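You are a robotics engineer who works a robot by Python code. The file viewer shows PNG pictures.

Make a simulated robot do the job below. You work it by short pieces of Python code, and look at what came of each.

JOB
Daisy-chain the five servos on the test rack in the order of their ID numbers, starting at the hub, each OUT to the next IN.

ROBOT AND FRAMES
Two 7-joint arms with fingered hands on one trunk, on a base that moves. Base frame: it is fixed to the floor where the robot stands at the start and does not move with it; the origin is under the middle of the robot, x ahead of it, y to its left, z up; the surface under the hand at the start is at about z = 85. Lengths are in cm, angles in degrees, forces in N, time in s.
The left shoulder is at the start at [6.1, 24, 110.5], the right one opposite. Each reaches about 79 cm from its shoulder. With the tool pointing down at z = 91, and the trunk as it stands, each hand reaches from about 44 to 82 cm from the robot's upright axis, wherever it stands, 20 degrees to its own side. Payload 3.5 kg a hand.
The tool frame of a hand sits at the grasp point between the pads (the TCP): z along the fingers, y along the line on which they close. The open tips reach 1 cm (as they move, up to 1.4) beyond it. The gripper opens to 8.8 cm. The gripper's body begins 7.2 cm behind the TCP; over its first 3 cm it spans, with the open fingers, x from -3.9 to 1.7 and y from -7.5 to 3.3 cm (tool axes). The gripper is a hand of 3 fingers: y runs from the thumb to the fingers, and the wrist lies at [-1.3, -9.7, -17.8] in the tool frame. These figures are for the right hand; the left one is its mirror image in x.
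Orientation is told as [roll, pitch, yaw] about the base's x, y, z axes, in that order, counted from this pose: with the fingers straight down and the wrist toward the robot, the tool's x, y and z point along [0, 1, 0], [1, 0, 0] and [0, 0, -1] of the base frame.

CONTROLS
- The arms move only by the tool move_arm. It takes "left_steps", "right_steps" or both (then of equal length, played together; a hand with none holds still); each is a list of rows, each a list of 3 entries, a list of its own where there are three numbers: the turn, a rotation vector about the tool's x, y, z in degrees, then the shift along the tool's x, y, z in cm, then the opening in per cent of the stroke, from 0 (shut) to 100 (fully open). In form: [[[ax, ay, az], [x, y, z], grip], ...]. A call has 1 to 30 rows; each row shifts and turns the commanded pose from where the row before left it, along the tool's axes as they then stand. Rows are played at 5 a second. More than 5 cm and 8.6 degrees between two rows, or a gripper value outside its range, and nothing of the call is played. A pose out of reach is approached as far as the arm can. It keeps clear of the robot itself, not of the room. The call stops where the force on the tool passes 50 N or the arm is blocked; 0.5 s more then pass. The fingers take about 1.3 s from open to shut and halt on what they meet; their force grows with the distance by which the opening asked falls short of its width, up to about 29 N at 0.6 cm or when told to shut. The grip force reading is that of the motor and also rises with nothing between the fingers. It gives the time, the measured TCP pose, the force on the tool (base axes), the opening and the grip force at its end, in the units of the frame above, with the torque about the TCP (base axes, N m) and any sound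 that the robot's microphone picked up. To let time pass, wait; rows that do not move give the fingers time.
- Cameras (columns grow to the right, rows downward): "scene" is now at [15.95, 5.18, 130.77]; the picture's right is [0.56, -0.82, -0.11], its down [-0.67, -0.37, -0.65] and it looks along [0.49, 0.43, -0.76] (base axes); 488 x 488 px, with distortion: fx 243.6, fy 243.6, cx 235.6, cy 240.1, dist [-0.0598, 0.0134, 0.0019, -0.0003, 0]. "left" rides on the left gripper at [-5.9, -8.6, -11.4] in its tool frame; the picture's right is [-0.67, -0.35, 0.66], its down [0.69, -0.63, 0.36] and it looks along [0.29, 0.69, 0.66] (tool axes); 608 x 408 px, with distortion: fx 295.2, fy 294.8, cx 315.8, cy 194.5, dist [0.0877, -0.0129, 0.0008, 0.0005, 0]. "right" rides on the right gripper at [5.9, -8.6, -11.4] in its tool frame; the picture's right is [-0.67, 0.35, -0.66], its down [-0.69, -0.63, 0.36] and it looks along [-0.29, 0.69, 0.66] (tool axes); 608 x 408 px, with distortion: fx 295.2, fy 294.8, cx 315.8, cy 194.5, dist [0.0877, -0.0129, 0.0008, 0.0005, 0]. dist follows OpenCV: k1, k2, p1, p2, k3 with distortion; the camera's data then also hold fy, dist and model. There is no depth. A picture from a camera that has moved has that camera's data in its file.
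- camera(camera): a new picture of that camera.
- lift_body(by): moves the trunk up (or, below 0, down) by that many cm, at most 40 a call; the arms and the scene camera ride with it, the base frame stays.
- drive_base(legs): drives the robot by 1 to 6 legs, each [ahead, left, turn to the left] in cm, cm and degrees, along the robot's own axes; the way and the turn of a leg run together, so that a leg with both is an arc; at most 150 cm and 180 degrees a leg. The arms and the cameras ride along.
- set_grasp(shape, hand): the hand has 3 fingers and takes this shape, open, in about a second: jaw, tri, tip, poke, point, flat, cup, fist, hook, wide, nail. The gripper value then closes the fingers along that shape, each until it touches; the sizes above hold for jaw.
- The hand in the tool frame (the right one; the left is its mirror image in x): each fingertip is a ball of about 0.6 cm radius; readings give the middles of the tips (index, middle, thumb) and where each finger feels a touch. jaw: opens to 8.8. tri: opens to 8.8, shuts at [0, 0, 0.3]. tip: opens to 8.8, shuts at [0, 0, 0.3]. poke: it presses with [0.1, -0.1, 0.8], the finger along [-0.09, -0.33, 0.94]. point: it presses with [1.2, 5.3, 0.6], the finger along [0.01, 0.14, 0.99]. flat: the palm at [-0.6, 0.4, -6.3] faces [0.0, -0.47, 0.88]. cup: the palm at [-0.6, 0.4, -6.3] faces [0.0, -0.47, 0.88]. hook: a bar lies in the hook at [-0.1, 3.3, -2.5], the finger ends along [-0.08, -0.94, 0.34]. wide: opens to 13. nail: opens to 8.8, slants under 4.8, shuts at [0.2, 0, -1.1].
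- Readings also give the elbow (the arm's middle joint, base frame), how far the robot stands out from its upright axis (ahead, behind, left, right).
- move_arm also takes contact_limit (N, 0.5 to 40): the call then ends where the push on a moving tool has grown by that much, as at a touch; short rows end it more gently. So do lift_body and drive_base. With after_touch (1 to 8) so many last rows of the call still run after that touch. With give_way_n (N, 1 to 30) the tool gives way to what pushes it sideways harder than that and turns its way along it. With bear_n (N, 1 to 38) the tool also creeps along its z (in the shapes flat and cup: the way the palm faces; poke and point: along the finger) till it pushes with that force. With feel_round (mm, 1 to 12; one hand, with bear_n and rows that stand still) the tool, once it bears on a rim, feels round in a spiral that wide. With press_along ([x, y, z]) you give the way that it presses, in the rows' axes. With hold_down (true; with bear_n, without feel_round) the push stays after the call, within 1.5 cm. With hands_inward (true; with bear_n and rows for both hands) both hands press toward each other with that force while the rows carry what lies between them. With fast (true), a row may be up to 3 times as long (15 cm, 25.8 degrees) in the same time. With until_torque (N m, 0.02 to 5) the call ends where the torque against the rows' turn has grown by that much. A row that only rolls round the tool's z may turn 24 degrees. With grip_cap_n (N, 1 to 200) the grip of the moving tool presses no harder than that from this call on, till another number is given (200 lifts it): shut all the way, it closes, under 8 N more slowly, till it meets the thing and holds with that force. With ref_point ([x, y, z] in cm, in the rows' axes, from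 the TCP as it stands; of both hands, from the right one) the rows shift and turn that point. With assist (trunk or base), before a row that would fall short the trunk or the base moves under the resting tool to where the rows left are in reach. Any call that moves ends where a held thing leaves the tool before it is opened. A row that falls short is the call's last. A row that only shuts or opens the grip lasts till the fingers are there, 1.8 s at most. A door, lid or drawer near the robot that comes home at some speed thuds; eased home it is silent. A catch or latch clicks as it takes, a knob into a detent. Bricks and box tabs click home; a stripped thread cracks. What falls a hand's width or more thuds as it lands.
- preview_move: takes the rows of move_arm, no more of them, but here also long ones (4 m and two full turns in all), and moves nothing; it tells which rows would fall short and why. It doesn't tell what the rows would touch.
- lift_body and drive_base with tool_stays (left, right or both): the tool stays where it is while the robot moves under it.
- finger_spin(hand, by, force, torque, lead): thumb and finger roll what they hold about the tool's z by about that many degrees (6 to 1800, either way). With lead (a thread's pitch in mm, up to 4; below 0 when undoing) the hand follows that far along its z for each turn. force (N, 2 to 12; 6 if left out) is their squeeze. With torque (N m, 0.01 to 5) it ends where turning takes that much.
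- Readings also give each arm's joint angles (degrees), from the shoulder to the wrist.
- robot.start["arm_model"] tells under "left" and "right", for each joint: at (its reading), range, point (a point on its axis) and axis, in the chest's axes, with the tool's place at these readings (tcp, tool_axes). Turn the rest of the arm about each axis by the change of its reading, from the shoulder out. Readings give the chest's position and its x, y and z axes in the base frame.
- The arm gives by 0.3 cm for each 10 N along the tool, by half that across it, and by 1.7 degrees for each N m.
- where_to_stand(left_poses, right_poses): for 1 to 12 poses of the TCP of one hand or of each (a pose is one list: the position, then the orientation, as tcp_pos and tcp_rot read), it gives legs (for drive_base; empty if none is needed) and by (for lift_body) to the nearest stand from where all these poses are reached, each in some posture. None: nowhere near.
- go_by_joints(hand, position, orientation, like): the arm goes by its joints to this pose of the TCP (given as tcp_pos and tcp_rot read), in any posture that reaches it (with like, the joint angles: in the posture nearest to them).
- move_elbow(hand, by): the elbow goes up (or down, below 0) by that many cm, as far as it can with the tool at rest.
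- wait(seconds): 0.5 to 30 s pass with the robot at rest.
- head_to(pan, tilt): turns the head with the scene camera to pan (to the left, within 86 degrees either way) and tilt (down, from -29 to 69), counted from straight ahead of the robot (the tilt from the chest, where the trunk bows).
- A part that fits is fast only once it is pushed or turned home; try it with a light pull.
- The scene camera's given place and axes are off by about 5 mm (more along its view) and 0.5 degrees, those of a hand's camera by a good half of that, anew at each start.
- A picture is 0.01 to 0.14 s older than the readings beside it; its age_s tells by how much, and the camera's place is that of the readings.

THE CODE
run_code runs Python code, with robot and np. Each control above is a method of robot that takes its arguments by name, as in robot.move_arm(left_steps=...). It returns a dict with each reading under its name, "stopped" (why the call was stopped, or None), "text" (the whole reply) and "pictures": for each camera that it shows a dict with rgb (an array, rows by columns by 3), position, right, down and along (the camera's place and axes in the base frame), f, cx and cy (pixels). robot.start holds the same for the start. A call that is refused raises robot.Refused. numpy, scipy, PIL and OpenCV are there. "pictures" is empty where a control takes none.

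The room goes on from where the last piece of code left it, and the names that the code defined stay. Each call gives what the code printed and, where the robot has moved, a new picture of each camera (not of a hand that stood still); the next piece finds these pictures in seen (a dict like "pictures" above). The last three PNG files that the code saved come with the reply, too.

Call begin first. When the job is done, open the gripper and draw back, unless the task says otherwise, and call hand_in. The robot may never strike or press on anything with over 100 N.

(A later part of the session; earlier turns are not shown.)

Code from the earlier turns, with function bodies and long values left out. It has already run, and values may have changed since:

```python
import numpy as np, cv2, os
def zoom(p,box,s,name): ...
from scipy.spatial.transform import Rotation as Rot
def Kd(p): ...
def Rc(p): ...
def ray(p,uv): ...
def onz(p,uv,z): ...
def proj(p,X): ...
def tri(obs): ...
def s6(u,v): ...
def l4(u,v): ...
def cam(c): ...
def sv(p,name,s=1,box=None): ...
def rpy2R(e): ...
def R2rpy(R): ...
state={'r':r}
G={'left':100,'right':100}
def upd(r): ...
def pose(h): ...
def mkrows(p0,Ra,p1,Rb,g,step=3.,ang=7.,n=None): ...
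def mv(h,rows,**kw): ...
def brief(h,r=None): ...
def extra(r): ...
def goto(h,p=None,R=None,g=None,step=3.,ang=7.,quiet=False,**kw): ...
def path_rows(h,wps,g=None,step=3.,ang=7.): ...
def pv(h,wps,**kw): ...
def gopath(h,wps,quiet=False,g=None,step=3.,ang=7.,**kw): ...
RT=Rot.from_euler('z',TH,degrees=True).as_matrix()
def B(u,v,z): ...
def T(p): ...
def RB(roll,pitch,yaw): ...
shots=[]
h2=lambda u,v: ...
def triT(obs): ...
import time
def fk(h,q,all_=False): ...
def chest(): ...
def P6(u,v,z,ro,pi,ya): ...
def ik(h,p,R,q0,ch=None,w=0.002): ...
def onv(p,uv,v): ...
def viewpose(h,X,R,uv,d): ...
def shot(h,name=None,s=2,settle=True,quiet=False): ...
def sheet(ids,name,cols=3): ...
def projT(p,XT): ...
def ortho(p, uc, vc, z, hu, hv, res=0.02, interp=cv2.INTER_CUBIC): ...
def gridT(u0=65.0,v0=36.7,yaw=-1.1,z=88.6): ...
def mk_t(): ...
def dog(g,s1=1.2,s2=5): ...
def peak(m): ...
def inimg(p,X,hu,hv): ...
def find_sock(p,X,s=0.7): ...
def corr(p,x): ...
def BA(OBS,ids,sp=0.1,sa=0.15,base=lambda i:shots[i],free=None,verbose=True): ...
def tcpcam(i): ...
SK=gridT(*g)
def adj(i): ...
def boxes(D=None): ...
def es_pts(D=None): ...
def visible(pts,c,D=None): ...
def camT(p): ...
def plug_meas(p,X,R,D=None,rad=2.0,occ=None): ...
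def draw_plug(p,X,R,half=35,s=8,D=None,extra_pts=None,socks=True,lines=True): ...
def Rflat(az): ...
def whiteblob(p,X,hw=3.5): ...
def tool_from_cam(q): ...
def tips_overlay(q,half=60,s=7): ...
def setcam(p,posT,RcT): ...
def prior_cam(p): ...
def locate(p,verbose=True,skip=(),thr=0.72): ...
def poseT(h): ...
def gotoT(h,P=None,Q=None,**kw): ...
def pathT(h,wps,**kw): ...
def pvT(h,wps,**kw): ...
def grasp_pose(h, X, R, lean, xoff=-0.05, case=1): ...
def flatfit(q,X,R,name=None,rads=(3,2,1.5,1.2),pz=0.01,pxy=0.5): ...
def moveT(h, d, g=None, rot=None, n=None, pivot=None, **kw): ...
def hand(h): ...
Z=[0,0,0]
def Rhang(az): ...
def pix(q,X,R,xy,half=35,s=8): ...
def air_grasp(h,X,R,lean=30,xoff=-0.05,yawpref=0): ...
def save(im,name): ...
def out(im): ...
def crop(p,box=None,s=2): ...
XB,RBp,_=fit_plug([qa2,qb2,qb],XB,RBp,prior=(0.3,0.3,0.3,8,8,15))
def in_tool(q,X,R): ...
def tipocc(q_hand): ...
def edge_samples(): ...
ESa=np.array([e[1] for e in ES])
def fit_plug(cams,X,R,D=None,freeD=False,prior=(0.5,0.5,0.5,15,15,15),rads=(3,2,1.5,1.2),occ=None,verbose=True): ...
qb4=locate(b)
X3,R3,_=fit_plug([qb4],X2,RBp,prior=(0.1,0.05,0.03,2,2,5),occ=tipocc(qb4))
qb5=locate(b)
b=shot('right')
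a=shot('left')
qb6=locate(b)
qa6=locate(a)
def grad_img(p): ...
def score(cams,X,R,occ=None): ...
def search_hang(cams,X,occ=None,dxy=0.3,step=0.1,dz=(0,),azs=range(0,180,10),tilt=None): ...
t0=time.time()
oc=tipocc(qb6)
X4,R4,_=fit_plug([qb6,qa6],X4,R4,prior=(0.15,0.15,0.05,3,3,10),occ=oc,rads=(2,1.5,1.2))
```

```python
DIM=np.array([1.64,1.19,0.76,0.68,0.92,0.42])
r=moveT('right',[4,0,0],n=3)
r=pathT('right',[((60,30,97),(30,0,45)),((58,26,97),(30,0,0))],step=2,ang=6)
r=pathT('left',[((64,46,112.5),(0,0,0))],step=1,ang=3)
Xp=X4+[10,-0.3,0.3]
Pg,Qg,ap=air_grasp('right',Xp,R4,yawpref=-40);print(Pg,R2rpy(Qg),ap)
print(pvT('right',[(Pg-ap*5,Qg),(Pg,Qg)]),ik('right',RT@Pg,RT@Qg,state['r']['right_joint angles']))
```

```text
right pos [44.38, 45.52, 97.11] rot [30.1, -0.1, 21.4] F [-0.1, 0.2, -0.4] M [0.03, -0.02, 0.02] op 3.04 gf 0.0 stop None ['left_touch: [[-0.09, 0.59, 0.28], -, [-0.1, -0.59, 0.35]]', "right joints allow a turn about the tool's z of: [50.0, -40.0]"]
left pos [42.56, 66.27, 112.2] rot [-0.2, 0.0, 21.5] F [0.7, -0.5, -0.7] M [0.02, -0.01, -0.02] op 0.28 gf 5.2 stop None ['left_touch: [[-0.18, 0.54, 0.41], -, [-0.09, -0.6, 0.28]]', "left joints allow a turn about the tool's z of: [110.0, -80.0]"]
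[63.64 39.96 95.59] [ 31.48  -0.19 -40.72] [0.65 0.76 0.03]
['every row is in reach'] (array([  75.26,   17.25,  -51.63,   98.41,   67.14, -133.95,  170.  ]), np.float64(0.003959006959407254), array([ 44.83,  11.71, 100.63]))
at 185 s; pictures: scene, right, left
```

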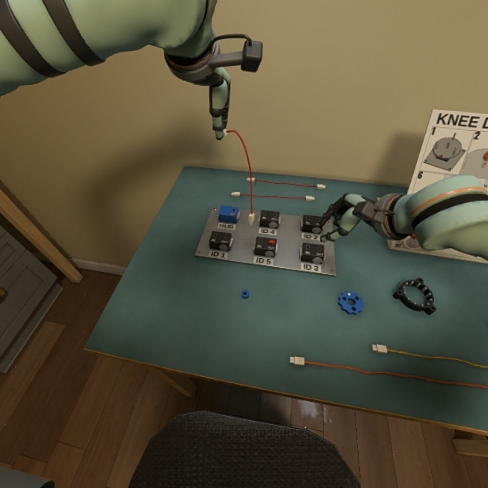

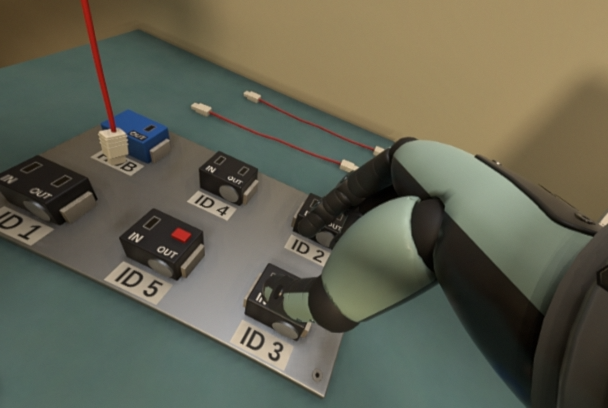

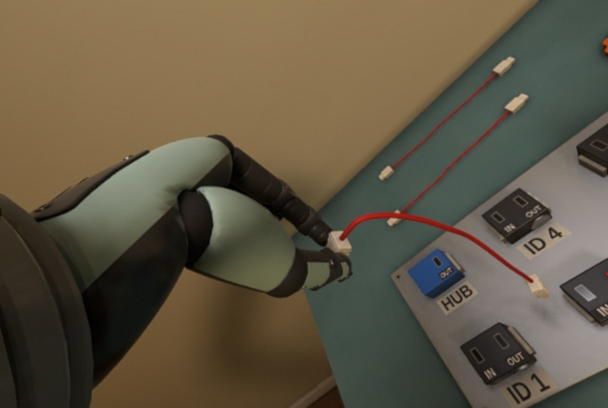

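```python
def cordmask(im,col):
    f=im.astype(float)+1;R_,G_,B_=f[...,0],f[...,1],f[...,2]
    if col=='red': return (R_>2.0*G_)&(R_>2.0*B_)&(R_>35)
    if col=='orange': return (R_>1.6*G_)&(R_>2.6*B_)&(R_>50)
    return (R_>2.6*B_)&(G_>1.8*B_)&(R_>60)&(R_>G_)
def cord_end(q,Xtop,col,win=22):
    c=projT(q,Xtop)[0];dn=c-projT(q,Xtop+[0,0,1.5])[0];dn/=np.linalg.norm(dn)
    m=cordmask(q['rgb'],col).astype(np.uint8);H,W=m.shape
    yy,xx=np.mgrid[:H,:W];m[np.hypot(xx-c[0],yy-c[1])>win*2]=0
    n,lab,stt,cen=cv2.connectedComponentsWithStats(m);best=None
    for k in range(1,n):
        if stt[k,4]<12: continue
        P=np.c_[xx[lab==k],yy[lab==k]];t=P@dn
        if t.max()-t.min()<10: continue
        e=P[t>t.max()-2.5].mean(0);d=np.linalg.norm(e-c)
        if d<win and(best is None or d<best[0]): best=(d,e)
    return None if best is None else best[1]
def measure_hang(cams,Xp,col='red',occ=None,show=True,azs=range(0,180,10)):
    ends=[(q,cord_end(q,Xp+[0,0,0.82],col)) for q in cams];ends=[e for e in ends if e[1] is not None]
    if len(ends)>=2:
        Xt,e=tri(ends);X=T(Xt)-[0,0,0.85];print('cord end',T(Xt),e)
    else: X=Xp;print('cord end not found in two views')
    X,R=search_hang(cams,X,occ=occ,dxy=0.1,dz=(-0.1,0,0.1),azs=azs)
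    X,R,_=fit_plug(cams,X,R,prior=(0.15,0.15,0.15,4,4,10),occ=occ,rads=(2,1.5,1.2))
    print('az %.1f'%np.degrees(np.arctan2(R[1,1],R[0,1])))
    if show: out(np.hstack([draw_plug(q,X,R,half=30) for q in cams]))
    return X,R
a=shot('left');b=shot('right');qa=locate(a);qb=locate(b)
XB,RBp=measure_hang([qa,qb],Xp)
```

```text
shot 49 left cam T [ 55.24  40.26 123.72]
shot 50 right cam T [ 49.38  25.45 109.88]
located 49 ['s4i', 's4o', 's1i', 's1o', 's5i'] rms 0.02 d [-0.02 -0.   -0.06] [0.01 0.02 0.05]
located 50 ['s1i', 's1o', 's5i'] rms 0.02 d [-0.02 -0.03  0.06] [ 0.02 -0.04 -0.02]
cord end [63.43 40.17 95.76] [array([-0.1, -0.5]), array([-0.6,  0.2])]
search [  7.06 160.     0.     0.    -0.1 ] alt [ 4.46 70.    0.1  -0.1   0.1 ]
plug [63.42 40.13 94.82] nose [ 0.03  0.04 -1.  ] wide [-0.96  0.27 -0.02] n [34, 53] medres 0.15 sd [0.01 0.01 0.02 0.6  0.6  1.22] 
az 164.4
at 188 s; pictures: scene, p0007.png
```

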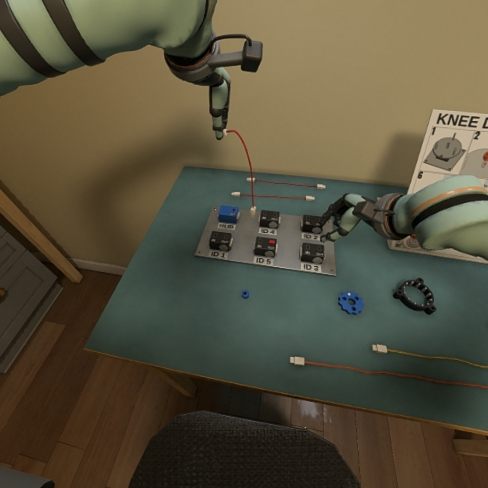

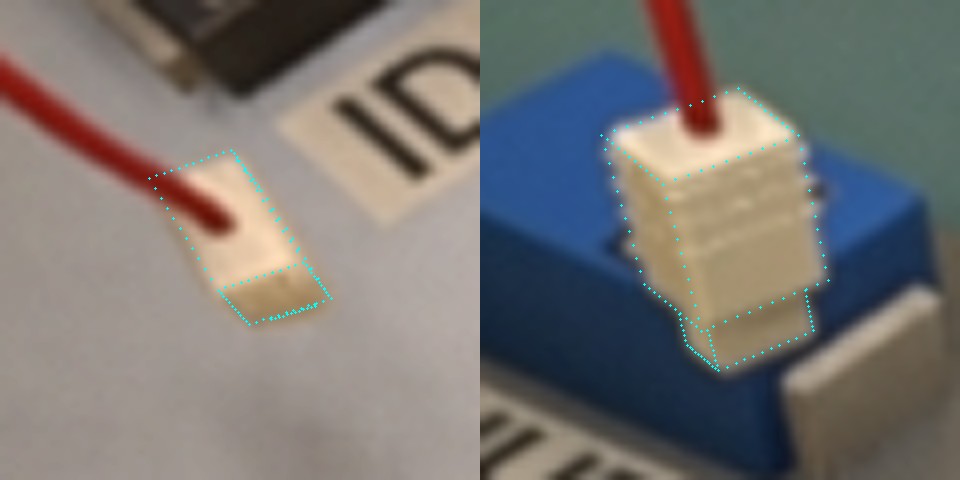

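```python
Pg,Qg,ap=air_grasp('right',XB,Rhang(-15),yawpref=0)
r=pathT('right',[(Pg-ap*3.5,Qg)],step=2,ang=6)
upd(robot.wait(seconds=3))
for k in range(2):
    a=shot('left',quiet=True);b=shot('right',settle=False,quiet=True);qa=locate(a);qb=locate(b)
    XB,RBp=measure_hang([qa,qb],XB,occ=tipocc(qb))
hand('left')
```

```text
right pos [44.72, 56.8, 94.99] rot [29.6, 0.2, 6.6] F [-0.6, 0.1, 0.1] M [0.03, -0.02, 0.01] op 3.04 gf 0.0 stop None ['left_touch: [[-0.1, 0.57, 0.44], -, [-0.14, -0.56, 0.32]]', "right joints allow a turn about the tool's z of: [30.0, -70.0]"]
located 51 ['s4i', 's4o', 's1i', 's1o', 's5i'] rms 0.02 d [0.01 0.04 0.04] [ 0.01 -0.02  0.01]
located 52 ['hubo', 's4i', 's1i', 's1o', 's5i', 's3i', 's3o'] rms 0.04 d [0.03 0.01 0.08] [-0.03 -0.02 -0.01]
cord end [63.79 40.22 95.57] [array([-0.,  0.]), array([ 0., -0.])]
search [  5.34 170.     0.     0.    -0.1 ] alt [ 3.64 20.   -0.1   0.1   0.  ]
plug [63.72 40.19 94.75] nose [ 0.01  0.   -1.  ] wide [-1.    0.08 -0.01] n [37, 43] medres 0.09 sd [0.03 0.01 0.04 0.51 1.03 1.03] 
az 175.2
located 53 ['s4i', 's4o', 's1i', 's1o', 's5i'] rms 0.01 d [0.01 0.03 0.03] [ 0.   -0.02  0.01]
located 54 ['hubo', 's4i', 's1i', 's1o', 's5i', 's3i', 's3o'] rms 0.04 d [0.03 0.01 0.08] [-0.04 -0.02 -0.01]
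cord end [63.79 40.22 95.57] [array([ 0., -0.]), array([-0.,  0.])]
search [ 5.34  0.    0.    0.   -0.1 ] alt [ 3.31 90.    0.1   0.1   0.1 ]
plug [63.73 40.2  94.74] nose [ 0.01  0.01 -1.  ] wide [ 1.   -0.08  0.01] n [25, 43] medres 0.10 sd [0.03 0.01 0.04 0.6  1.02 1.42] 
az -4.8
left T [ 63.81  46.01 112.08] rpy [-0.2 -0.1  0. ] F [-0.19  0.61 -0.4 ] M [ 0.03 -0.02 -0.01] op 0.41 gf 5.6 tips [[-0.13, 0.89, 0.47], [-0.1, -1.08, 0.36]] stop None ['left_mean force: [-0.01, 0.4, -0.66]', 'left_touch: [[-0.03, 0.64, 0.36], -, [-0.15, -0.64, 0.34]]', 'right_mean force: [0.03, 0.34, -0.11]']
at 193 s; pictures: scene, right, p0008.png, p0009.png
```

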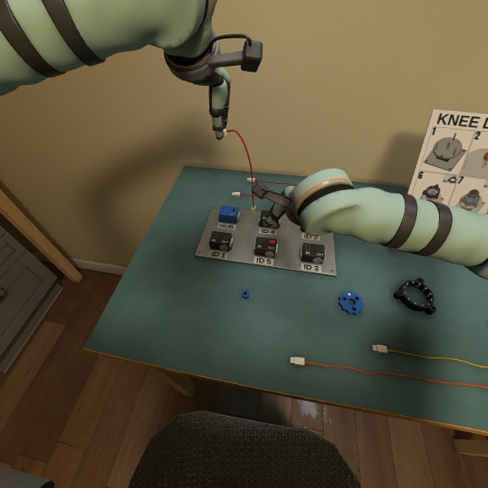

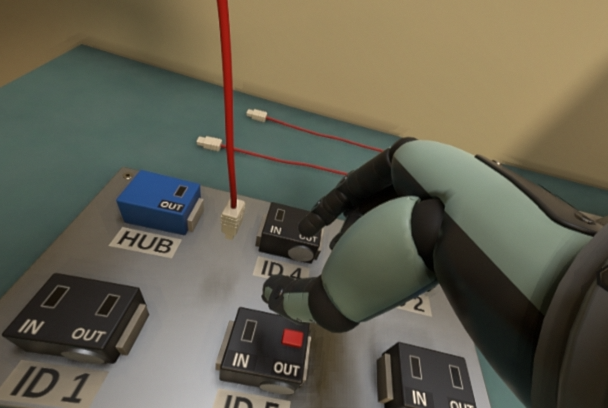

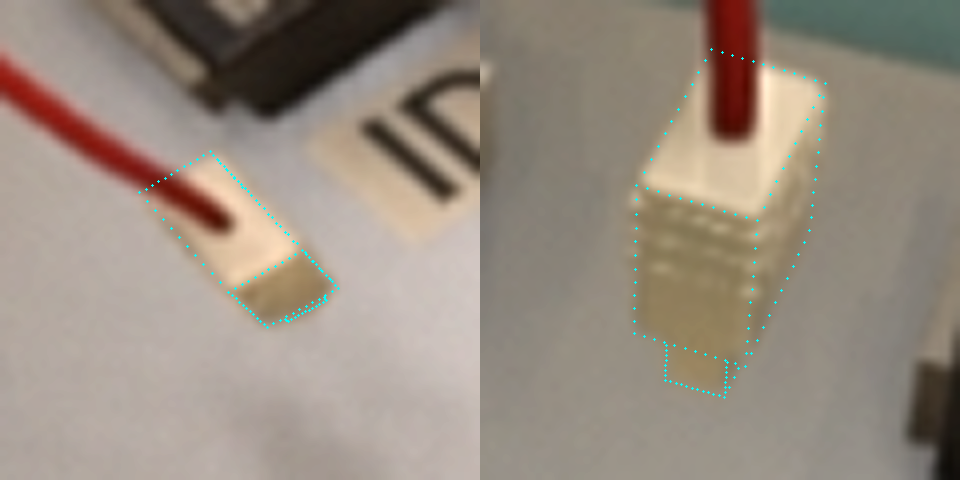

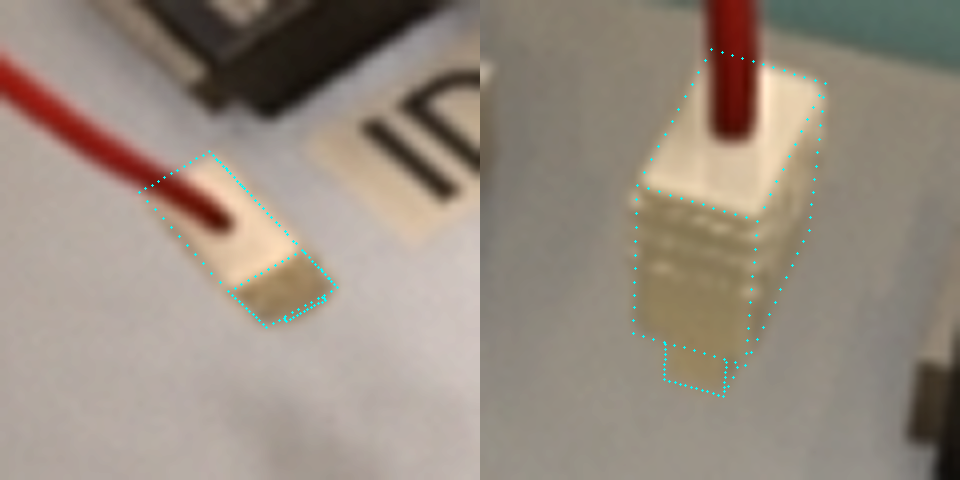

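```python
def center_on(h,X,R,lean=30,yawpref=0,q=None,tol=0.05,xoff=-0.05,maxit=3):
    Pg,Qg,ap=air_grasp(h,X,R,lean=lean,yawpref=yawpref,xoff=xoff)
    for it in range(maxit):
        Pc,Qc=tool_from_cam(q);d=Pg-Pc;rv=np.degrees(Rot.from_matrix(Qg@Qc.T).as_rotvec())
        if it and np.linalg.norm(d)<tol*1.6: break
        r=moveT(h,d,n=max(2,int(np.linalg.norm(d)/0.8)+1,int(np.linalg.norm(rv)/5)+1),rot=rv if it==0 else None)
        q=locate(shot(h,quiet=True),False)
        X2,R2,_=fit_plug([q],X,R,prior=(0.06,0.06,0.03,1,1,4),occ=tipocc(q),rads=(2,1.5,1.2),verbose=False)
        Pg,Qg,ap=air_grasp(h,X2,R,lean=lean,yawpref=yawpref,xoff=xoff)
        print('it',it,'nobs',q['nobs'],'plug shift',X2-X,'left to go',Pg-tool_from_cam(q)[0],'in tool',in_tool(q,X2,R2)[0])
    return q,X2,R2
qb,X2,R2=center_on('right',XB,RBp,q=qb)
r=mv('right',[[Z,Z,0]]*4,grip_cap_n=7);hand('right')
b=shot('right');qb2=locate(b);hand('right')
out(np.hstack([draw_plug(qb,X2,R2,half=45),draw_plug(qb2,X2,R2,half=45)]))
```

```text
it 0 nobs 4 plug shift [ 0.    0.02 -0.  ] left to go [-0.02 -0.04 -0.27] in tool [-0.2  -0.02  0.58]
it 1 nobs 4 plug shift [ 0.01 -0.01  0.  ] left to go [0.   0.04 0.07] in tool [ 0.04 -0.    0.32]
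right T [63.66 39.91 95.03] rpy [30.6 -0.6 -4.9] F [ 0.37 -0.15  0.1 ] M [-0.01  0.    0.04] op 1.07 gf 7.3 tips [[0.1, 0.73, 0.27], [0.01, -1.3, 0.18]] stop None ['left_mean force: [0.04, -0.04, -0.11]', 'left_touch: [[-0.14, 0.63, 0.38], -, [-0.11, -0.57, 0.33]]', 'right_mean force: [0.09, 0.03, 0.1]', 'right_touch: [[0.13, 0.3, 0.31], -, [-0.04, -0.93, 0.16]]']
shot 57 right cam T [ 54.9   40.   107.56]
located 57 ['hubo', 's1i', 's1o', 's5i'] rms 0.03 d [0.06 0.04 0.03] [-0.03 -0.    0.01]
right T [63.66 39.91 95.04] rpy [30.6 -0.6 -4.9] F [ 0.56 -0.76 -0.5 ] M [0.03 0.01 0.04] op 1.07 gf 6.8 tips [[0.1, 0.73, 0.27], [0.01, -1.3, 0.18]] stop None ['left_mean force: [0.19, 0.12, 0.21]', 'left_touch: [[-0.14, 0.59, 0.36], -, [-0.09, -0.68, 0.32]]', 'right_mean force: [-0.1, 0.03, 0.44]', 'right_touch: [[0.22, 0.31, 0.3], -, [-0.03, -0.91, 0.24]]']
at 199 s; pictures: scene, right, p0010.png
```

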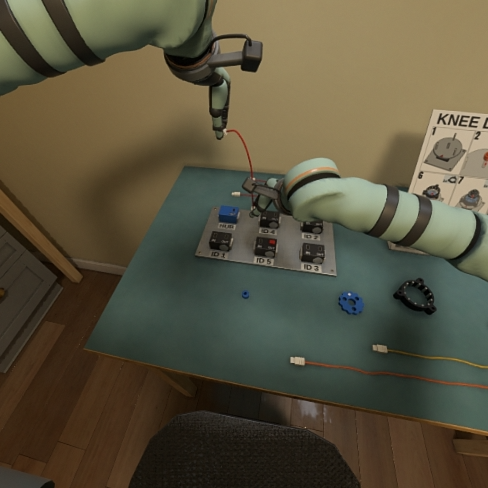

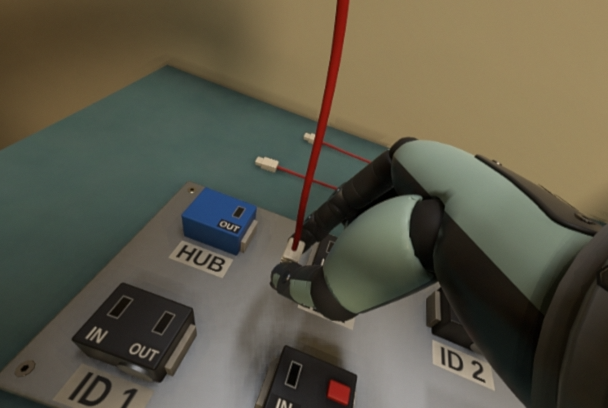

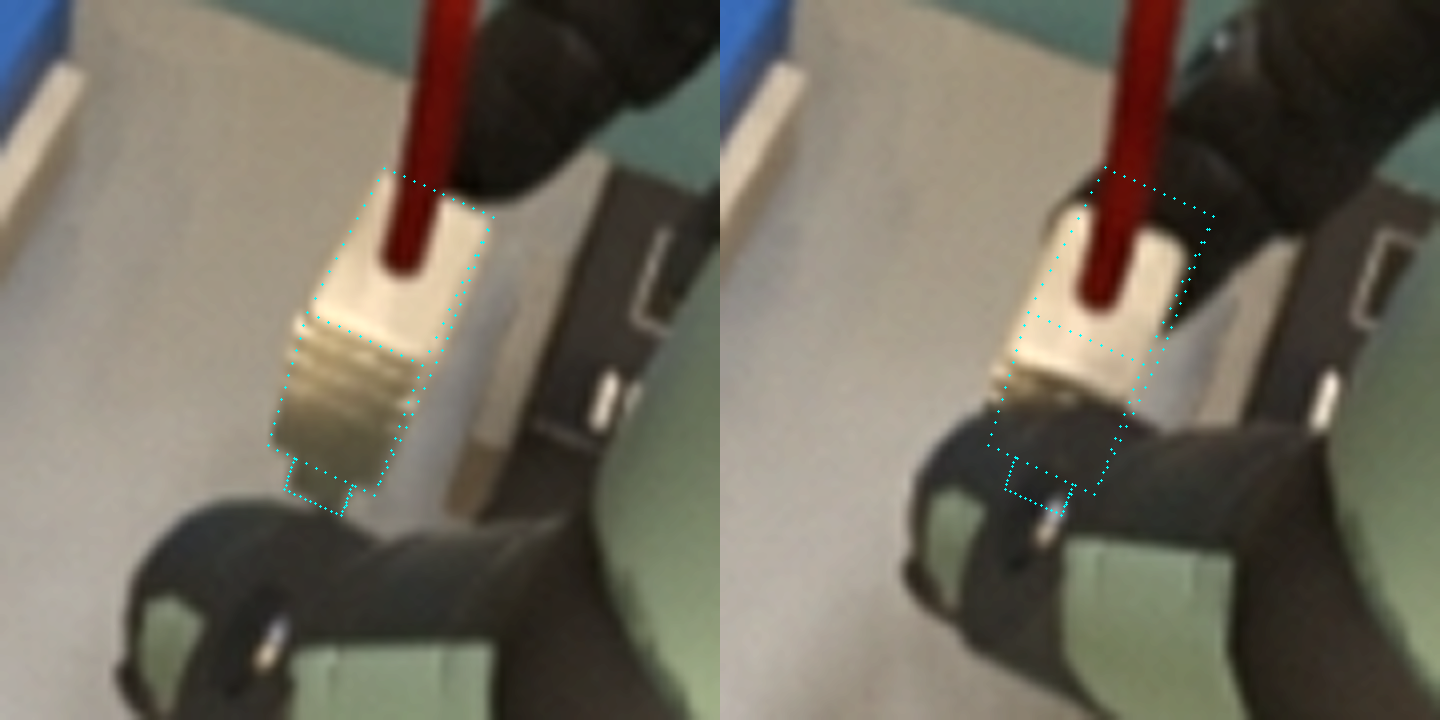

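```python
def both_rows(wps,step=1.5,ang=5,g=(None,None)):
    cur={h:poseT(h) for h in('left','right')};rows={'left':[],'right':[]}
    for w in wps:
        tg={};n=1
        for h,(P,Q) in zip(('left','right'),w):
            P=cur[h][0] if P is None else np.array(P,float);Q=cur[h][1] if Q is None else (rpy2R(Q) if np.ndim(Q)==1 else Q);tg[h]=(P,Q)
            n=max(n,int(np.ceil(np.linalg.norm(P-cur[h][0])/step)),int(np.ceil(np.degrees(Rot.from_matrix(cur[h][1].T@Q).magnitude())/ang)))
        for k,h in enumerate(('left','right')):
            rows[h]+=mkrows(*cur[h],*tg[h],G[h] if g[k] is None else g[k],n=n);cur[h]=tg[h]
    return rows
def both(wps,check=True,**kw):
    rows=both_rows(wps,**kw)
    for i in range(0,len(rows['left']),30):
        a,b=rows['left'][i:i+30],rows['right'][i:i+30]
        if check:
            t=robot.preview_move(left_steps=a,right_steps=b)['text']
            if 'every row is in reach' not in t: print('NOT MOVED',i,t);return None
        r=upd(robot.move_arm(left_steps=a,right_steps=b));G['left']=a[-1][2];G['right']=b[-1][2]
        if r['stopped'] or 'out of reach' in r['text']: print(r['stopped'],extra(r));break
    for h in('left','right'):
        P,Q=poseT(h);print(h,P,R2rpy(Q),'op',r[h+'_opening'],'gf',r[h+'_gripper_force'],'elbow',T(r[h+'_elbow']),r.get(h+'_touch'))
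    return r
r=both([(((62,50,106),(-45,0,0)),((62,37,102),(30,0,0)))])
r=both([(((60,45,96),(-50,0,0)),((60,37,110),(10,0,0)))])
r=both([((None,None),((60,38.5,112),(-15,0,0)))])
c=shot('scene');out(crop(c,(100,20,380,300),4))
```

```text
left [ 62.18  50.03 106.39] [-45.2  -0.1  -0.2] op 0.41 gf 5.8 elbow [ 32.18  83.8  115.03] [[-0.1, 0.57, 0.41], None, [-0.07, -0.63, 0.28]]
right [ 62.07  37.21 101.76] [30.  -0.1  0.2] op 1.07 gf 7.2 elbow [ 44.87  -0.1  111.01] [[0.15, 0.27, 0.39], None, [-0.02, -0.98, 0.18]]
left [59.93 45.01 95.77] [-49.9   0.1   0.1] op 0.41 gf 5.2 elbow [ 33.52  82.95 107.48] [[-0.12, 0.6, 0.43], None, [-0.08, -0.65, 0.3]]
right [ 60.04  36.92 110.1 ] [ 9.9  0.2 -0.1] op 0.92 gf 6.8 elbow [ 45.08   4.89 121.89] [[-0.02, 0.32, 0.29], None, [-0.06, -0.76, 0.18]]
left [59.95 45.03 95.79] [-49.9   0.1   0.1] op 0.41 gf 5.0 elbow [ 33.52  82.95 107.48] [[-0.05, 0.6, 0.37], None, [-0.11, -0.61, 0.29]]
right [ 59.84  38.59 111.94] [-14.9  -0.1   0. ] op 0.89 gf 6.7 elbow [ 43.79  13.82 127.21] [[-0.01, 0.52, 0.31], None, [-0.03, -0.6, 0.22]]
shot 58 scene cam T [ 25.19  36.63 131.36]
at 206 s; pictures: scene, right, left, p0011.png
```

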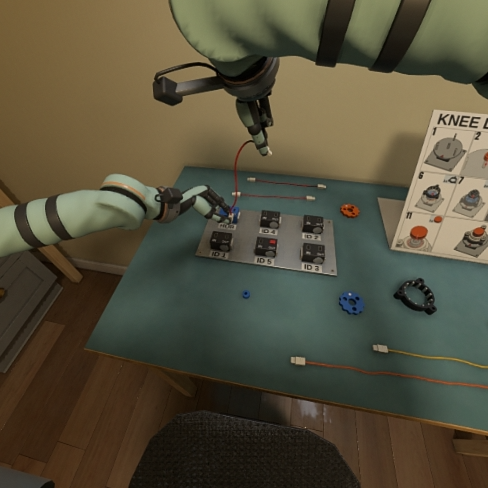

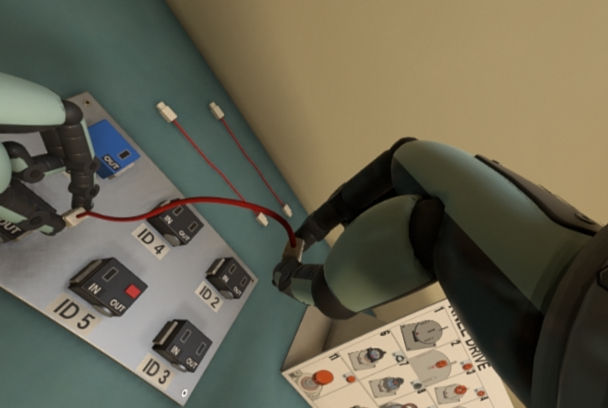

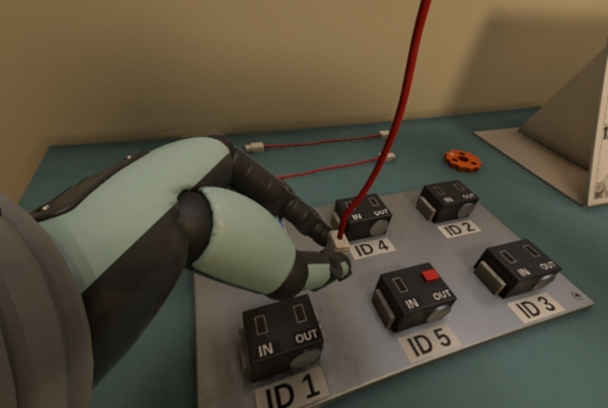

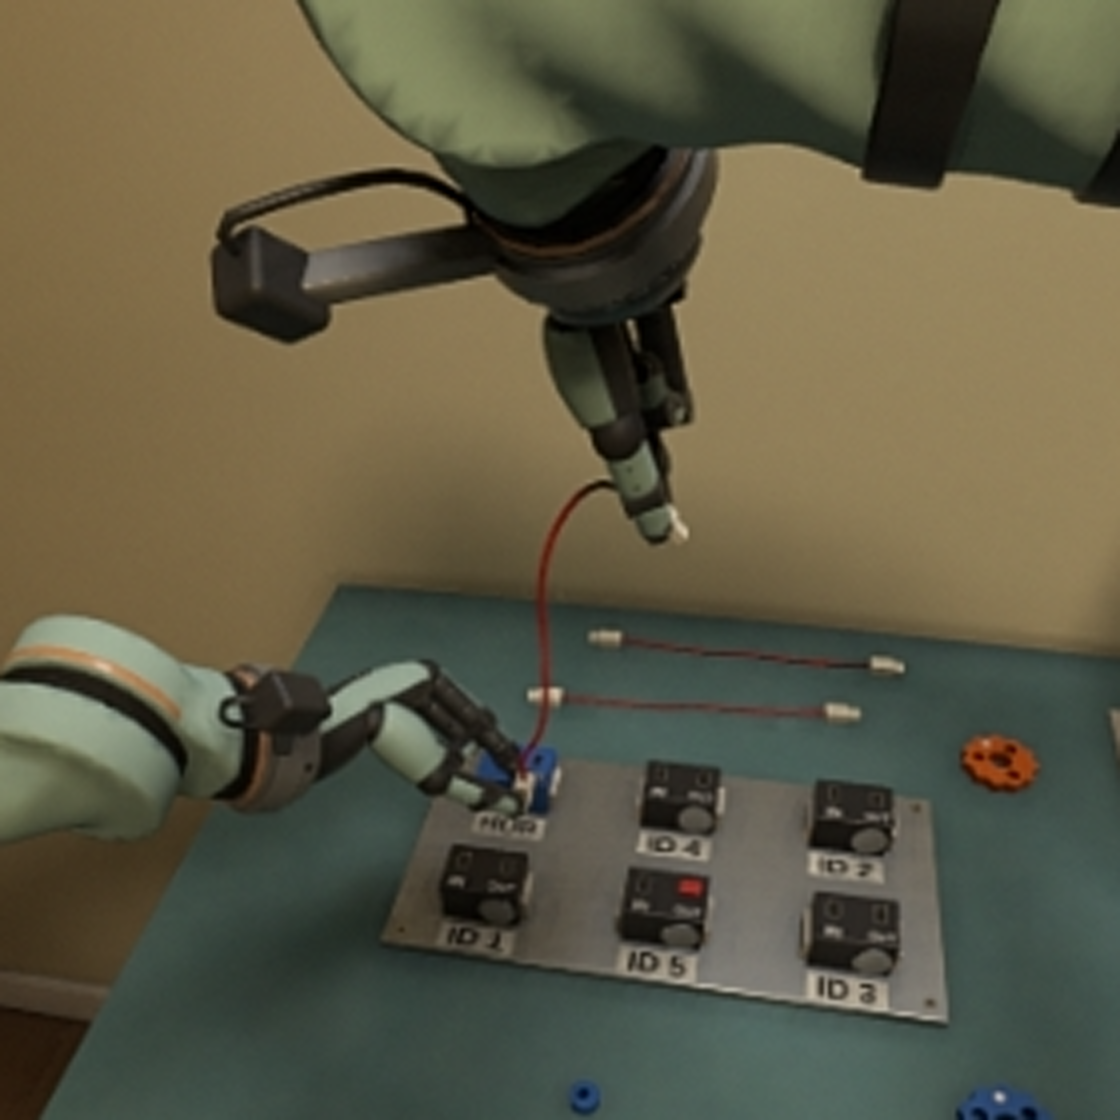

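```python
r=moveT('left',[0,-1.2,0.2],n=3)
r=mv('left',[[Z,Z,32]]*4);hand('left')
r=pathT('left',[((59.8,47.5,95.5),(-30,0,0))],step=1.5,ang=5)
upd(robot.wait(seconds=4))
a=shot('left',quiet=True);b=shot('right',settle=False,quiet=True);qa=locate(a);qb=locate(b)
XA,RA=measure_hang([qa,qb],np.array([59.8,43.6,95.2]),occ=tipocc(qa));hand('right')
```

```text
left T [59.92 44.01 96.06] rpy [-49.9   0.1   0.1] F [-0.21  0.83  0.2 ] M [-0.01  0.    0.01] op 3.04 gf 0.2 tips [[-0.02, 1.99, 0.31], [-0.02, -2.09, 0.31]] stop None ['left_mean force: [-0.11, -0.14, 0.0]', 'right_mean force: [-0.2, 0.02, -0.04]', 'right_touch: [[0.03, 0.42, 0.28], -, [-0.04, -0.77, 0.23]]']
left pos [38.17, 66.15, 95.37] rot [-29.9, 0.3, 21.3] F [1.2, 0.0, -0.5] M [0.0, 0.02, -0.03] op 3.04 gf 0.0 stop None ['right_touch: [[0.1, 0.33, 0.4], -, [0.02, -0.83, 0.26]]', "left joints allow a turn about the tool's z of: [30.0, -110.0]"]
located 59 ['hubo', 's4i', 's4o', 's1o', 's5i'] rms 0.03 d [ 0.   -0.03  0.02] [-0.07  0.02  0.08]
located 60 ['hubo', 's4i', 's1o', 's5i', 's3i', 's3o'] rms 0.03 d [ 0.06 -0.01  0.07] [-0.01  0.05 -0.01]
cord end [59.86 44.16 97.  ] [array([-1.3,  0. ]), array([0.3, 0.8])]
search [ 1.78  0.    0.   -0.1  -0.1 ] alt [  1.68 150.     0.1    0.1   -0.1 ]
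plug [59.8 44.1 96.2] nose [-0.   -0.04 -1.  ] wide [ 0.99 -0.12  0.  ] n [13, 13] medres 0.14 sd [0.05 0.03 0.06 1.55 2.39 2.24] 
az -7.0
right T [ 59.79  38.6  111.98] rpy [-14.8  -0.1   0. ] F [-0.5  -0.45  0.2 ] M [ 0.03  0.03 -0.04] op 0.99 gf 7.2 tips [[0.06, 0.67, 0.33], [0.0, -1.28, 0.25]] stop None ['left_mean force: [-0.35, 0.29, 0.09]', 'right_mean force: [0.17, 0.33, -0.28]', 'right_touch: [[0.13, 0.4, 0.28], -, [0.01, -0.74, 0.26]]']
at 216 s; pictures: scene, left, p0012.png
```

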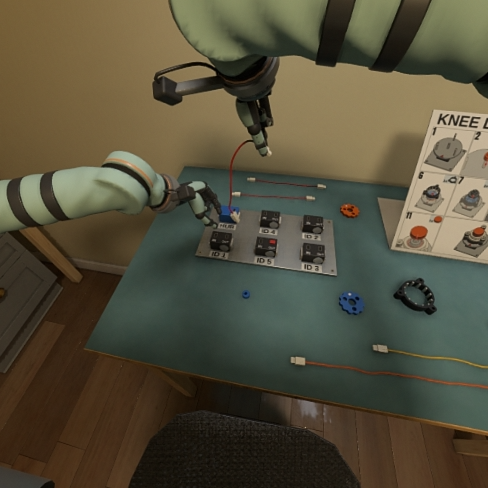

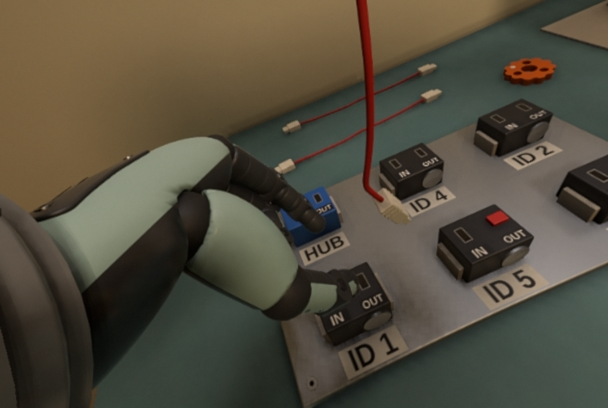

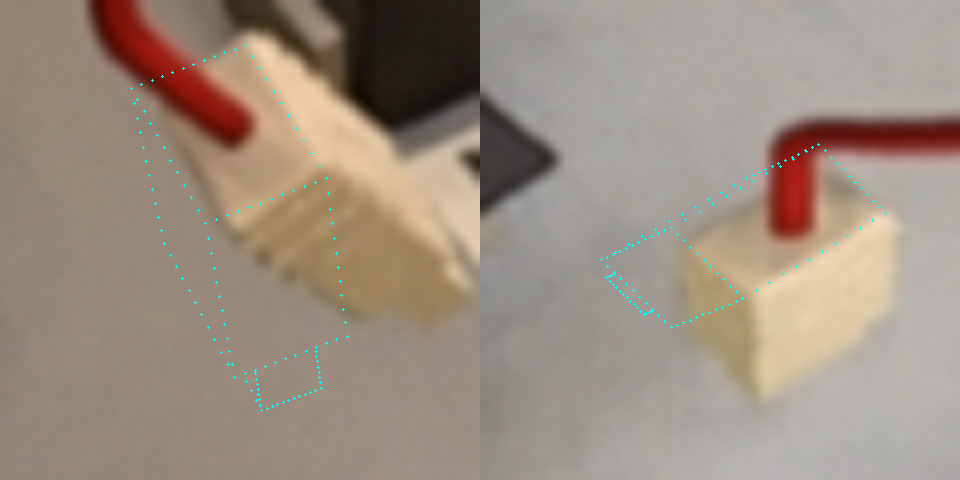

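```python
def measure_hang(cams,Xp,col='red',occ=None,show=True,top=None,maxt=60):
    if top is None:
        ends=[(q,cord_end(q,Xp+[0,0,0.82],col)) for q in cams];ends=[e for e in ends if e[1] is not None]
        if len(ends)>=2:
            Xt,e=tri(ends);top=T(Xt);print('cord end',top,e)
        else: top=Xp+[0,0,0.82];print('cord end not found in two views')
    res=[]
    for a in range(-maxt,maxt+1,10):
        for b in range(-maxt,maxt+1,10):
            if np.hypot(a,b)>maxt+5: continue
            Rt=Rot.from_rotvec(np.radians([a,b,0])).as_matrix()
            for az in range(0,180,15):
                R=Rt@Rhang(az);X=top+R[:,0]*0.84;res.append((score(cams,X,R,occ),a,b,az,X,R))
    res.sort(key=lambda t:-t[0]);cand=[]
    for s,a,b,az,X,R in res[:6]:
        X2,R2,_=fit_plug(cams,X,R,prior=(0.15,0.15,0.15,6,6,10),occ=occ,rads=(2,1.5),verbose=False);cand.append((score(cams,X2,R2,occ),X2,R2))
    cand.sort(key=lambda t:-t[0]);print('scores',np.round([c[0] for c in cand],2))
    X,R,_=fit_plug(cams,cand[0][1],cand[0][2],prior=(0.15,0.15,0.15,6,6,10),occ=occ,rads=(1.5,1.2))
    print('az %.1f'%np.degrees(np.arctan2(R[1,1],R[0,1])),'tilt %.1f'%np.degrees(np.arccos(-R[2,0])))
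    if show: out(np.hstack([draw_plug(q,X,R,half=30) for q in cams]))
    return X,R
t0=time.time();XA,RA=measure_hang([qa,qb],np.array([59.8,44,96.2]));print(time.time()-t0)
Pg,Qg,ap=air_grasp('left',XA,RA,yawpref=0);print(Pg,R2rpy(Qg),ap)
print(pvT('left',[(Pg-ap*3,Qg),(Pg,Qg)]),ik('left',RT@Pg,RT@Qg,state['r']['left_joint angles']))
```

```text
cord end [59.84 44.15 97.01] [array([-1.1,  0. ]), array([0.2, 0.7])]
scores [5.09 4.48 4.31 4.28 4.07 3.77]
plug [60.57 43.86 96.56] nose [ 0.84 -0.25 -0.48] wide [-0.43  0.23 -0.87] n [18, 32] medres 0.24 sd [0.04 0.02 0.05 1.1  1.12 0.65] 
az 152.0 tilt 61.3
6.418299198150635
[60.35 44.09 96.73] [-19.87 -60.81 -28.02] [-0.33 -0.94 -0.09]
['every row is in reach'] (array([ 27.95,  46.91, -27.83, 117.9 ,  14.35,  -6.41,  48.93]), np.float64(0.002736115187821858), array([26.28, 78.64, 91.31]))
at 216 s; pictures: scene, p0013.png
```

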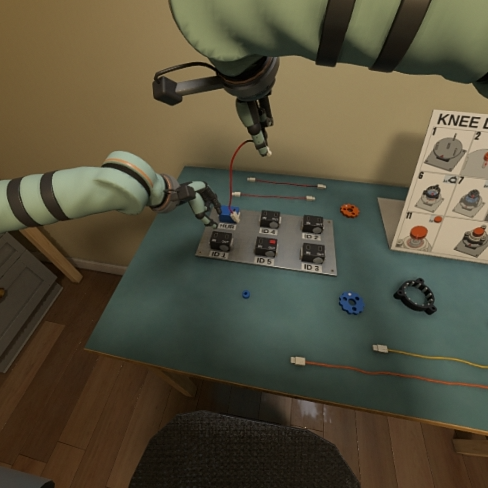

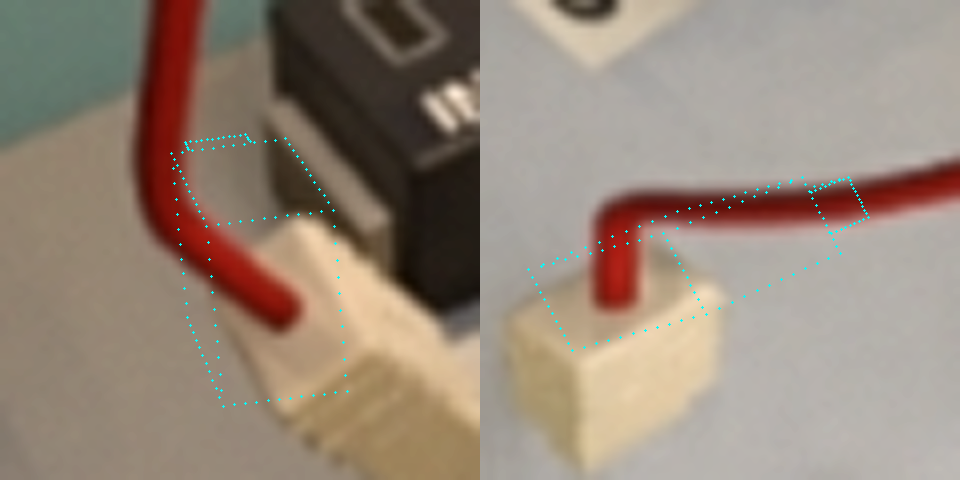

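```python
def aux(p):
    s=shots[p['i']]
    if '_a' not in s:
        im=p['rgb'];cm=(cordmask(im,'red')|cordmask(im,'orange')|cordmask(im,'yellow'))
        f=cv2.GaussianBlur(im.astype(np.float32),(0,0),0.6)+1;R_,G_,B_=f[...,0],f[...,1],f[...,2]
        w=(R_-B_)/(R_+B_);rg=R_/G_
        pl=np.clip((w-0.07)/0.04,0,1)*np.clip((0.36-w)/0.05,0,1)*np.clip((rg-0.99)/0.03,0,1)*np.clip((1.36-rg)/0.05,0,1)*np.clip((R_-45)/25,0,1)
        cd=cv2.dilate(cm.astype(np.uint8),np.ones((5,5),np.uint8))
        g=np.sqrt(im.astype(np.float32))*16;k=(1-cd).astype(np.float32)[...,None]
        s['_g']=(cv2.Sobel(g,cv2.CV_32F,1,0,ksize=3)/8*k,cv2.Sobel(g,cv2.CV_32F,0,1,ksize=3)/8*k)
        s['_a']=(np.maximum(pl,0.7*cd).astype(np.float32),cv2.GaussianBlur(cm.astype(np.float32),(0,0),0.7),cd)
    return s['_a']
def samp(im,uv): return cv2.remap(im,uv[:,0:1].astype(np.float32),uv[:,1:2].astype(np.float32),cv2.INTER_LINEAR)[:,0]
INP=np.array([[x,y,z] for x in(-0.7,0,0.7) for y in(-0.5,0.5) for z in(-0.3,0.3)]+[[1.4,y,0] for y in(-0.35,0.35)])
CORDP=np.array([[-1.05,0,0],[-1.3,0,0],[-1.55,0,0]])
score0=score
def score(cams,X,R,occ=None):
    for p in cams: aux(p)
    t=score0(cams,X,R,occ)
    for p in cams:
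        pl,cm,_=aux(p);t+=3*samp(pl,projT(p,INP@R.T+X)).mean()+1.5*samp(cm,projT(p,CORDP@R.T+X)).mean()
    return t
plug_meas0=plug_meas
def plug_meas(p,X,R,D=None,rad=2.0,occ=None):
    m=plug_meas0(p,X,R,D,rad,occ);cd=aux(p)[2]
    return [a for a in m if not cd[int(round(a[1][1])),int(round(a[1][0]))]]
t0=time.time();XA,RA=measure_hang([qa,qb],np.array([59.8,44,96.2]));print(time.time()-t0)
Pg,Qg,ap=air_grasp('left',XA,RA,yawpref=0);print(Pg,R2rpy(Qg),ap)
print(pvT('left',[(Pg-ap*3,Qg),(Pg,Qg)]),ik('left',RT@Pg,RT@Qg,state['r']['left_joint angles']))
```

```text
cord end [59.84 44.15 97.01] [array([-1.1,  0. ]), array([0.2, 0.7])]
scores [14.05 13.71 13.46 13.21 12.28 10.88]
plug [59.79 43.64 96.22] nose [-0.05 -0.52 -0.85] wide [ 0.99 -0.15  0.04] n [42, 35] medres 0.13 sd [0.02 0.01 0.04 0.43 0.86 0.69] 
az -8.9 tilt 31.4
6.443995714187622
[59.83 43.95 96.41] [-61.38  -2.16  -8.87] [-0.15 -0.84  0.52]
['every row is in reach'] (array([ 50.76,  64.11, -43.15, 111.77,  94.27, -29.06,  62.91]), np.float64(0.002911797384205848), array([ 32.51,  82.13, 102.64]))
at 216 s; pictures: scene, p0014.png
```

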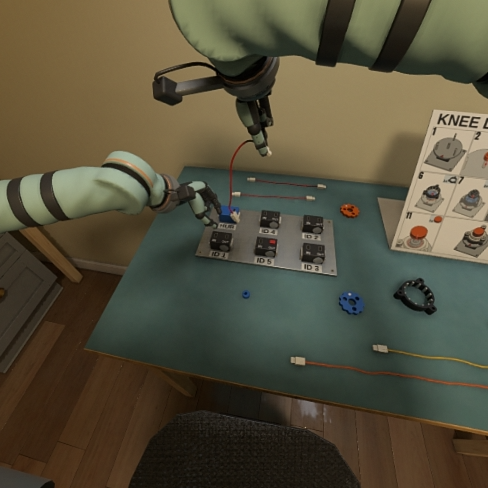

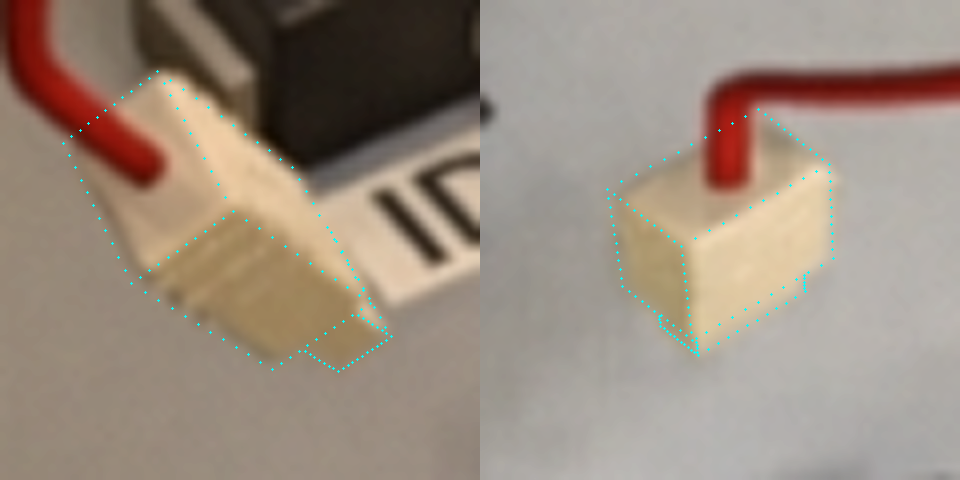

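```python
DIM=np.array([1.64,1.19,0.73,0.69,0.92,0.41])
r=pathT('left',[(Pg-ap*2.5+[0,0,0.5],Qg)],step=1.5,ang=5)
a2=shot('left',quiet=True);b2=shot('right',settle=False,quiet=True);qa2=locate(a2);qb2=locate(b2)
XA,RA,_=fit_plug([qa2,qb2,qa],XA,RA,prior=(0.15,0.15,0.15,4,4,6),rads=(2,1.5,1.2),occ=[tipocc(qa2),None,None])
q,X2,R2=center_on('left',XA,RA,q=qa2)
out(np.hstack([draw_plug(qa2,XA,RA,half=35),draw_plug(qb2,XA,RA,half=35),draw_plug(q,X2,R2,half=35)]))
```

```text
left pos [39.27, 64.88, 95.62] rot [-61.6, -2.2, 13.0] F [-0.4, -0.2, 0.2] M [-0.01, -0.01, 0.04] op 3.04 gf 0.1 stop None ['right_touch: [[0.11, 0.44, 0.35], -, [0.01, -0.73, 0.18]]', "left joints allow a turn about the tool's z of: [0.0, 0.0]"]
located 61 ['s1i', 's1o', 's5i'] rms 0.03 d [ 0.04 -0.11 -0.02] [-0.02  0.04  0.05]
located 62 ['hubo', 's4i', 's5i', 's3i'] rms 0.02 d [ 0.05 -0.02  0.06] [-0.01  0.05 -0.  ]
plug [59.75 43.66 96.24] nose [-0.06 -0.51 -0.86] wide [ 0.99 -0.12  0.  ] n [34, 38, 36] medres 0.11 sd [0.01 0.01 0.02 0.43 0.71 0.79] 
it 0 nobs 2 plug shift [-0.01 -0.01  0.01] left to go [ 0.02  0.05 -0.07] in tool [0.11 0.01 0.36]
it 1 nobs 2 plug shift [-0.01 -0.01  0.01] left to go [-0.06  0.02  0.01] in tool [ 0.02 -0.06  0.35]
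at 220 s; pictures: scene, left, p0015.png
```

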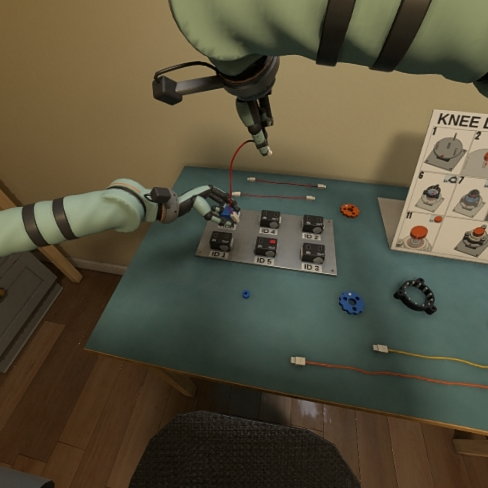

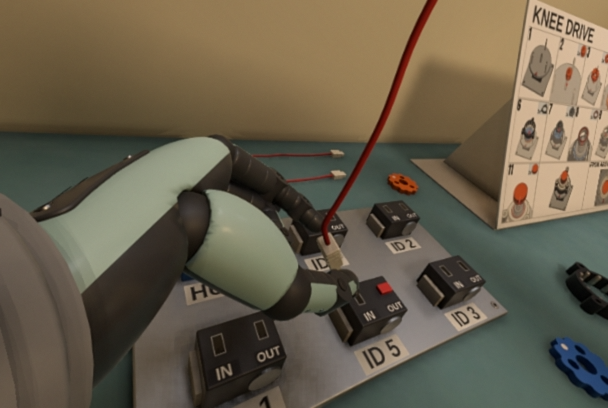

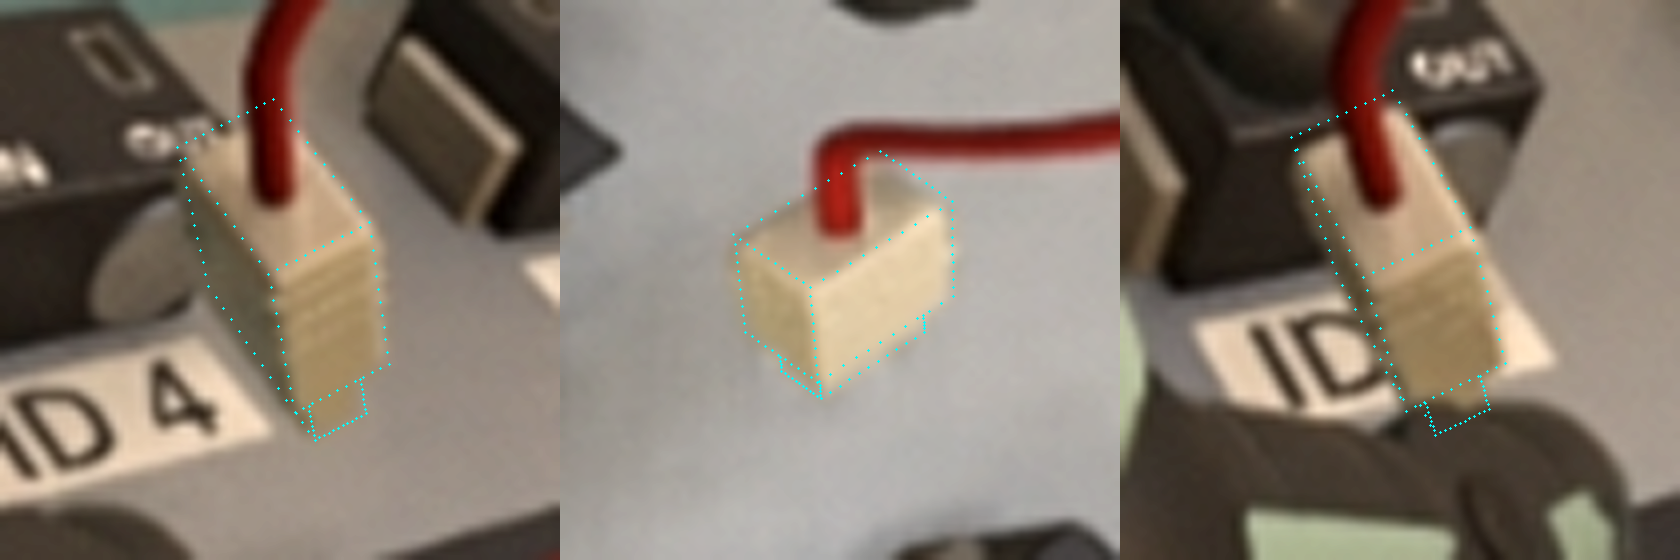

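```python
r=mv('left',[[Z,Z,0]]*4,grip_cap_n=7);hand('left')
a=shot('left',quiet=True);qa=locate(a)
out(draw_plug(qa,X2,R2,half=45))
print(SK)
r=both([(((59,50,98),(-40,0,-3)),((64,39,104),(15,0,0))),(((59,53,94),(-30,0,0)),((68,43,95),(30,0,0)))])
a=shot('left',quiet=True);b=shot('right',settle=False,quiet=True);out(crop(a));out(crop(b))
```

```text
left T [59.86 43.87 96.37] rpy [-60.8  -0.5  -6.8] F [ 0.09 -0.04  0.4 ] M [-0.04 -0.01  0.02] op 0.96 gf 6.9 tips [[-0.04, 0.65, 0.24], [-0.02, -1.35, 0.21]] stop None ['left_mean force: [-0.17, 0.24, 0.18]', 'left_touch: [[-0.11, 0.3, 0.34], -, [0.06, -0.85, 0.26]]', 'right_mean force: [0.1, 0.07, -0.04]', 'right_touch: [[0.02, 0.39, 0.23], -, [0.0, -0.66, 0.15]]']
located 65 ['s1i', 's1o', 's5i'] rms 0.02 d [-0.01  0.01  0.03] [-0.01  0.01  0.02]
{'hubo': array([69.48, 45.71, 88.72]), 's4i': array([69.35, 37.82, 88.72]), 's4o': array([69.31, 35.22, 88.72]), 's2i': array([69.18, 27.32, 88.72]), 's2o': array([69.13, 24.72, 88.72]), 's1i': array([60.52, 48.46, 88.72]), 's1o': array([60.48, 45.86, 88.72]), 's5i': array([60.35, 37.96, 88.72]), 's3i': array([60.18, 27.46, 88.72]), 's3o': array([60.14, 24.86, 88.72])}
left [58.8  52.99 94.13] [-29.9   0.1  -0.1] op 0.9 gf 6.8 elbow [ 30.88  84.95 113.21] [[-0.11, 0.41, 0.28], None, [-0.02, -0.79, 0.18]]
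right [68.24 42.64 95.04] [29.7 -0.1  0. ] op 0.73 gf 6.9 elbow [ 46.37   6.63 107.42] [[0.06, 0.36, 0.29], None, [-0.04, -0.81, 0.28]]
at 227 s; pictures: scene, right, left, p0016.png, p0017.png, p0018.png
```

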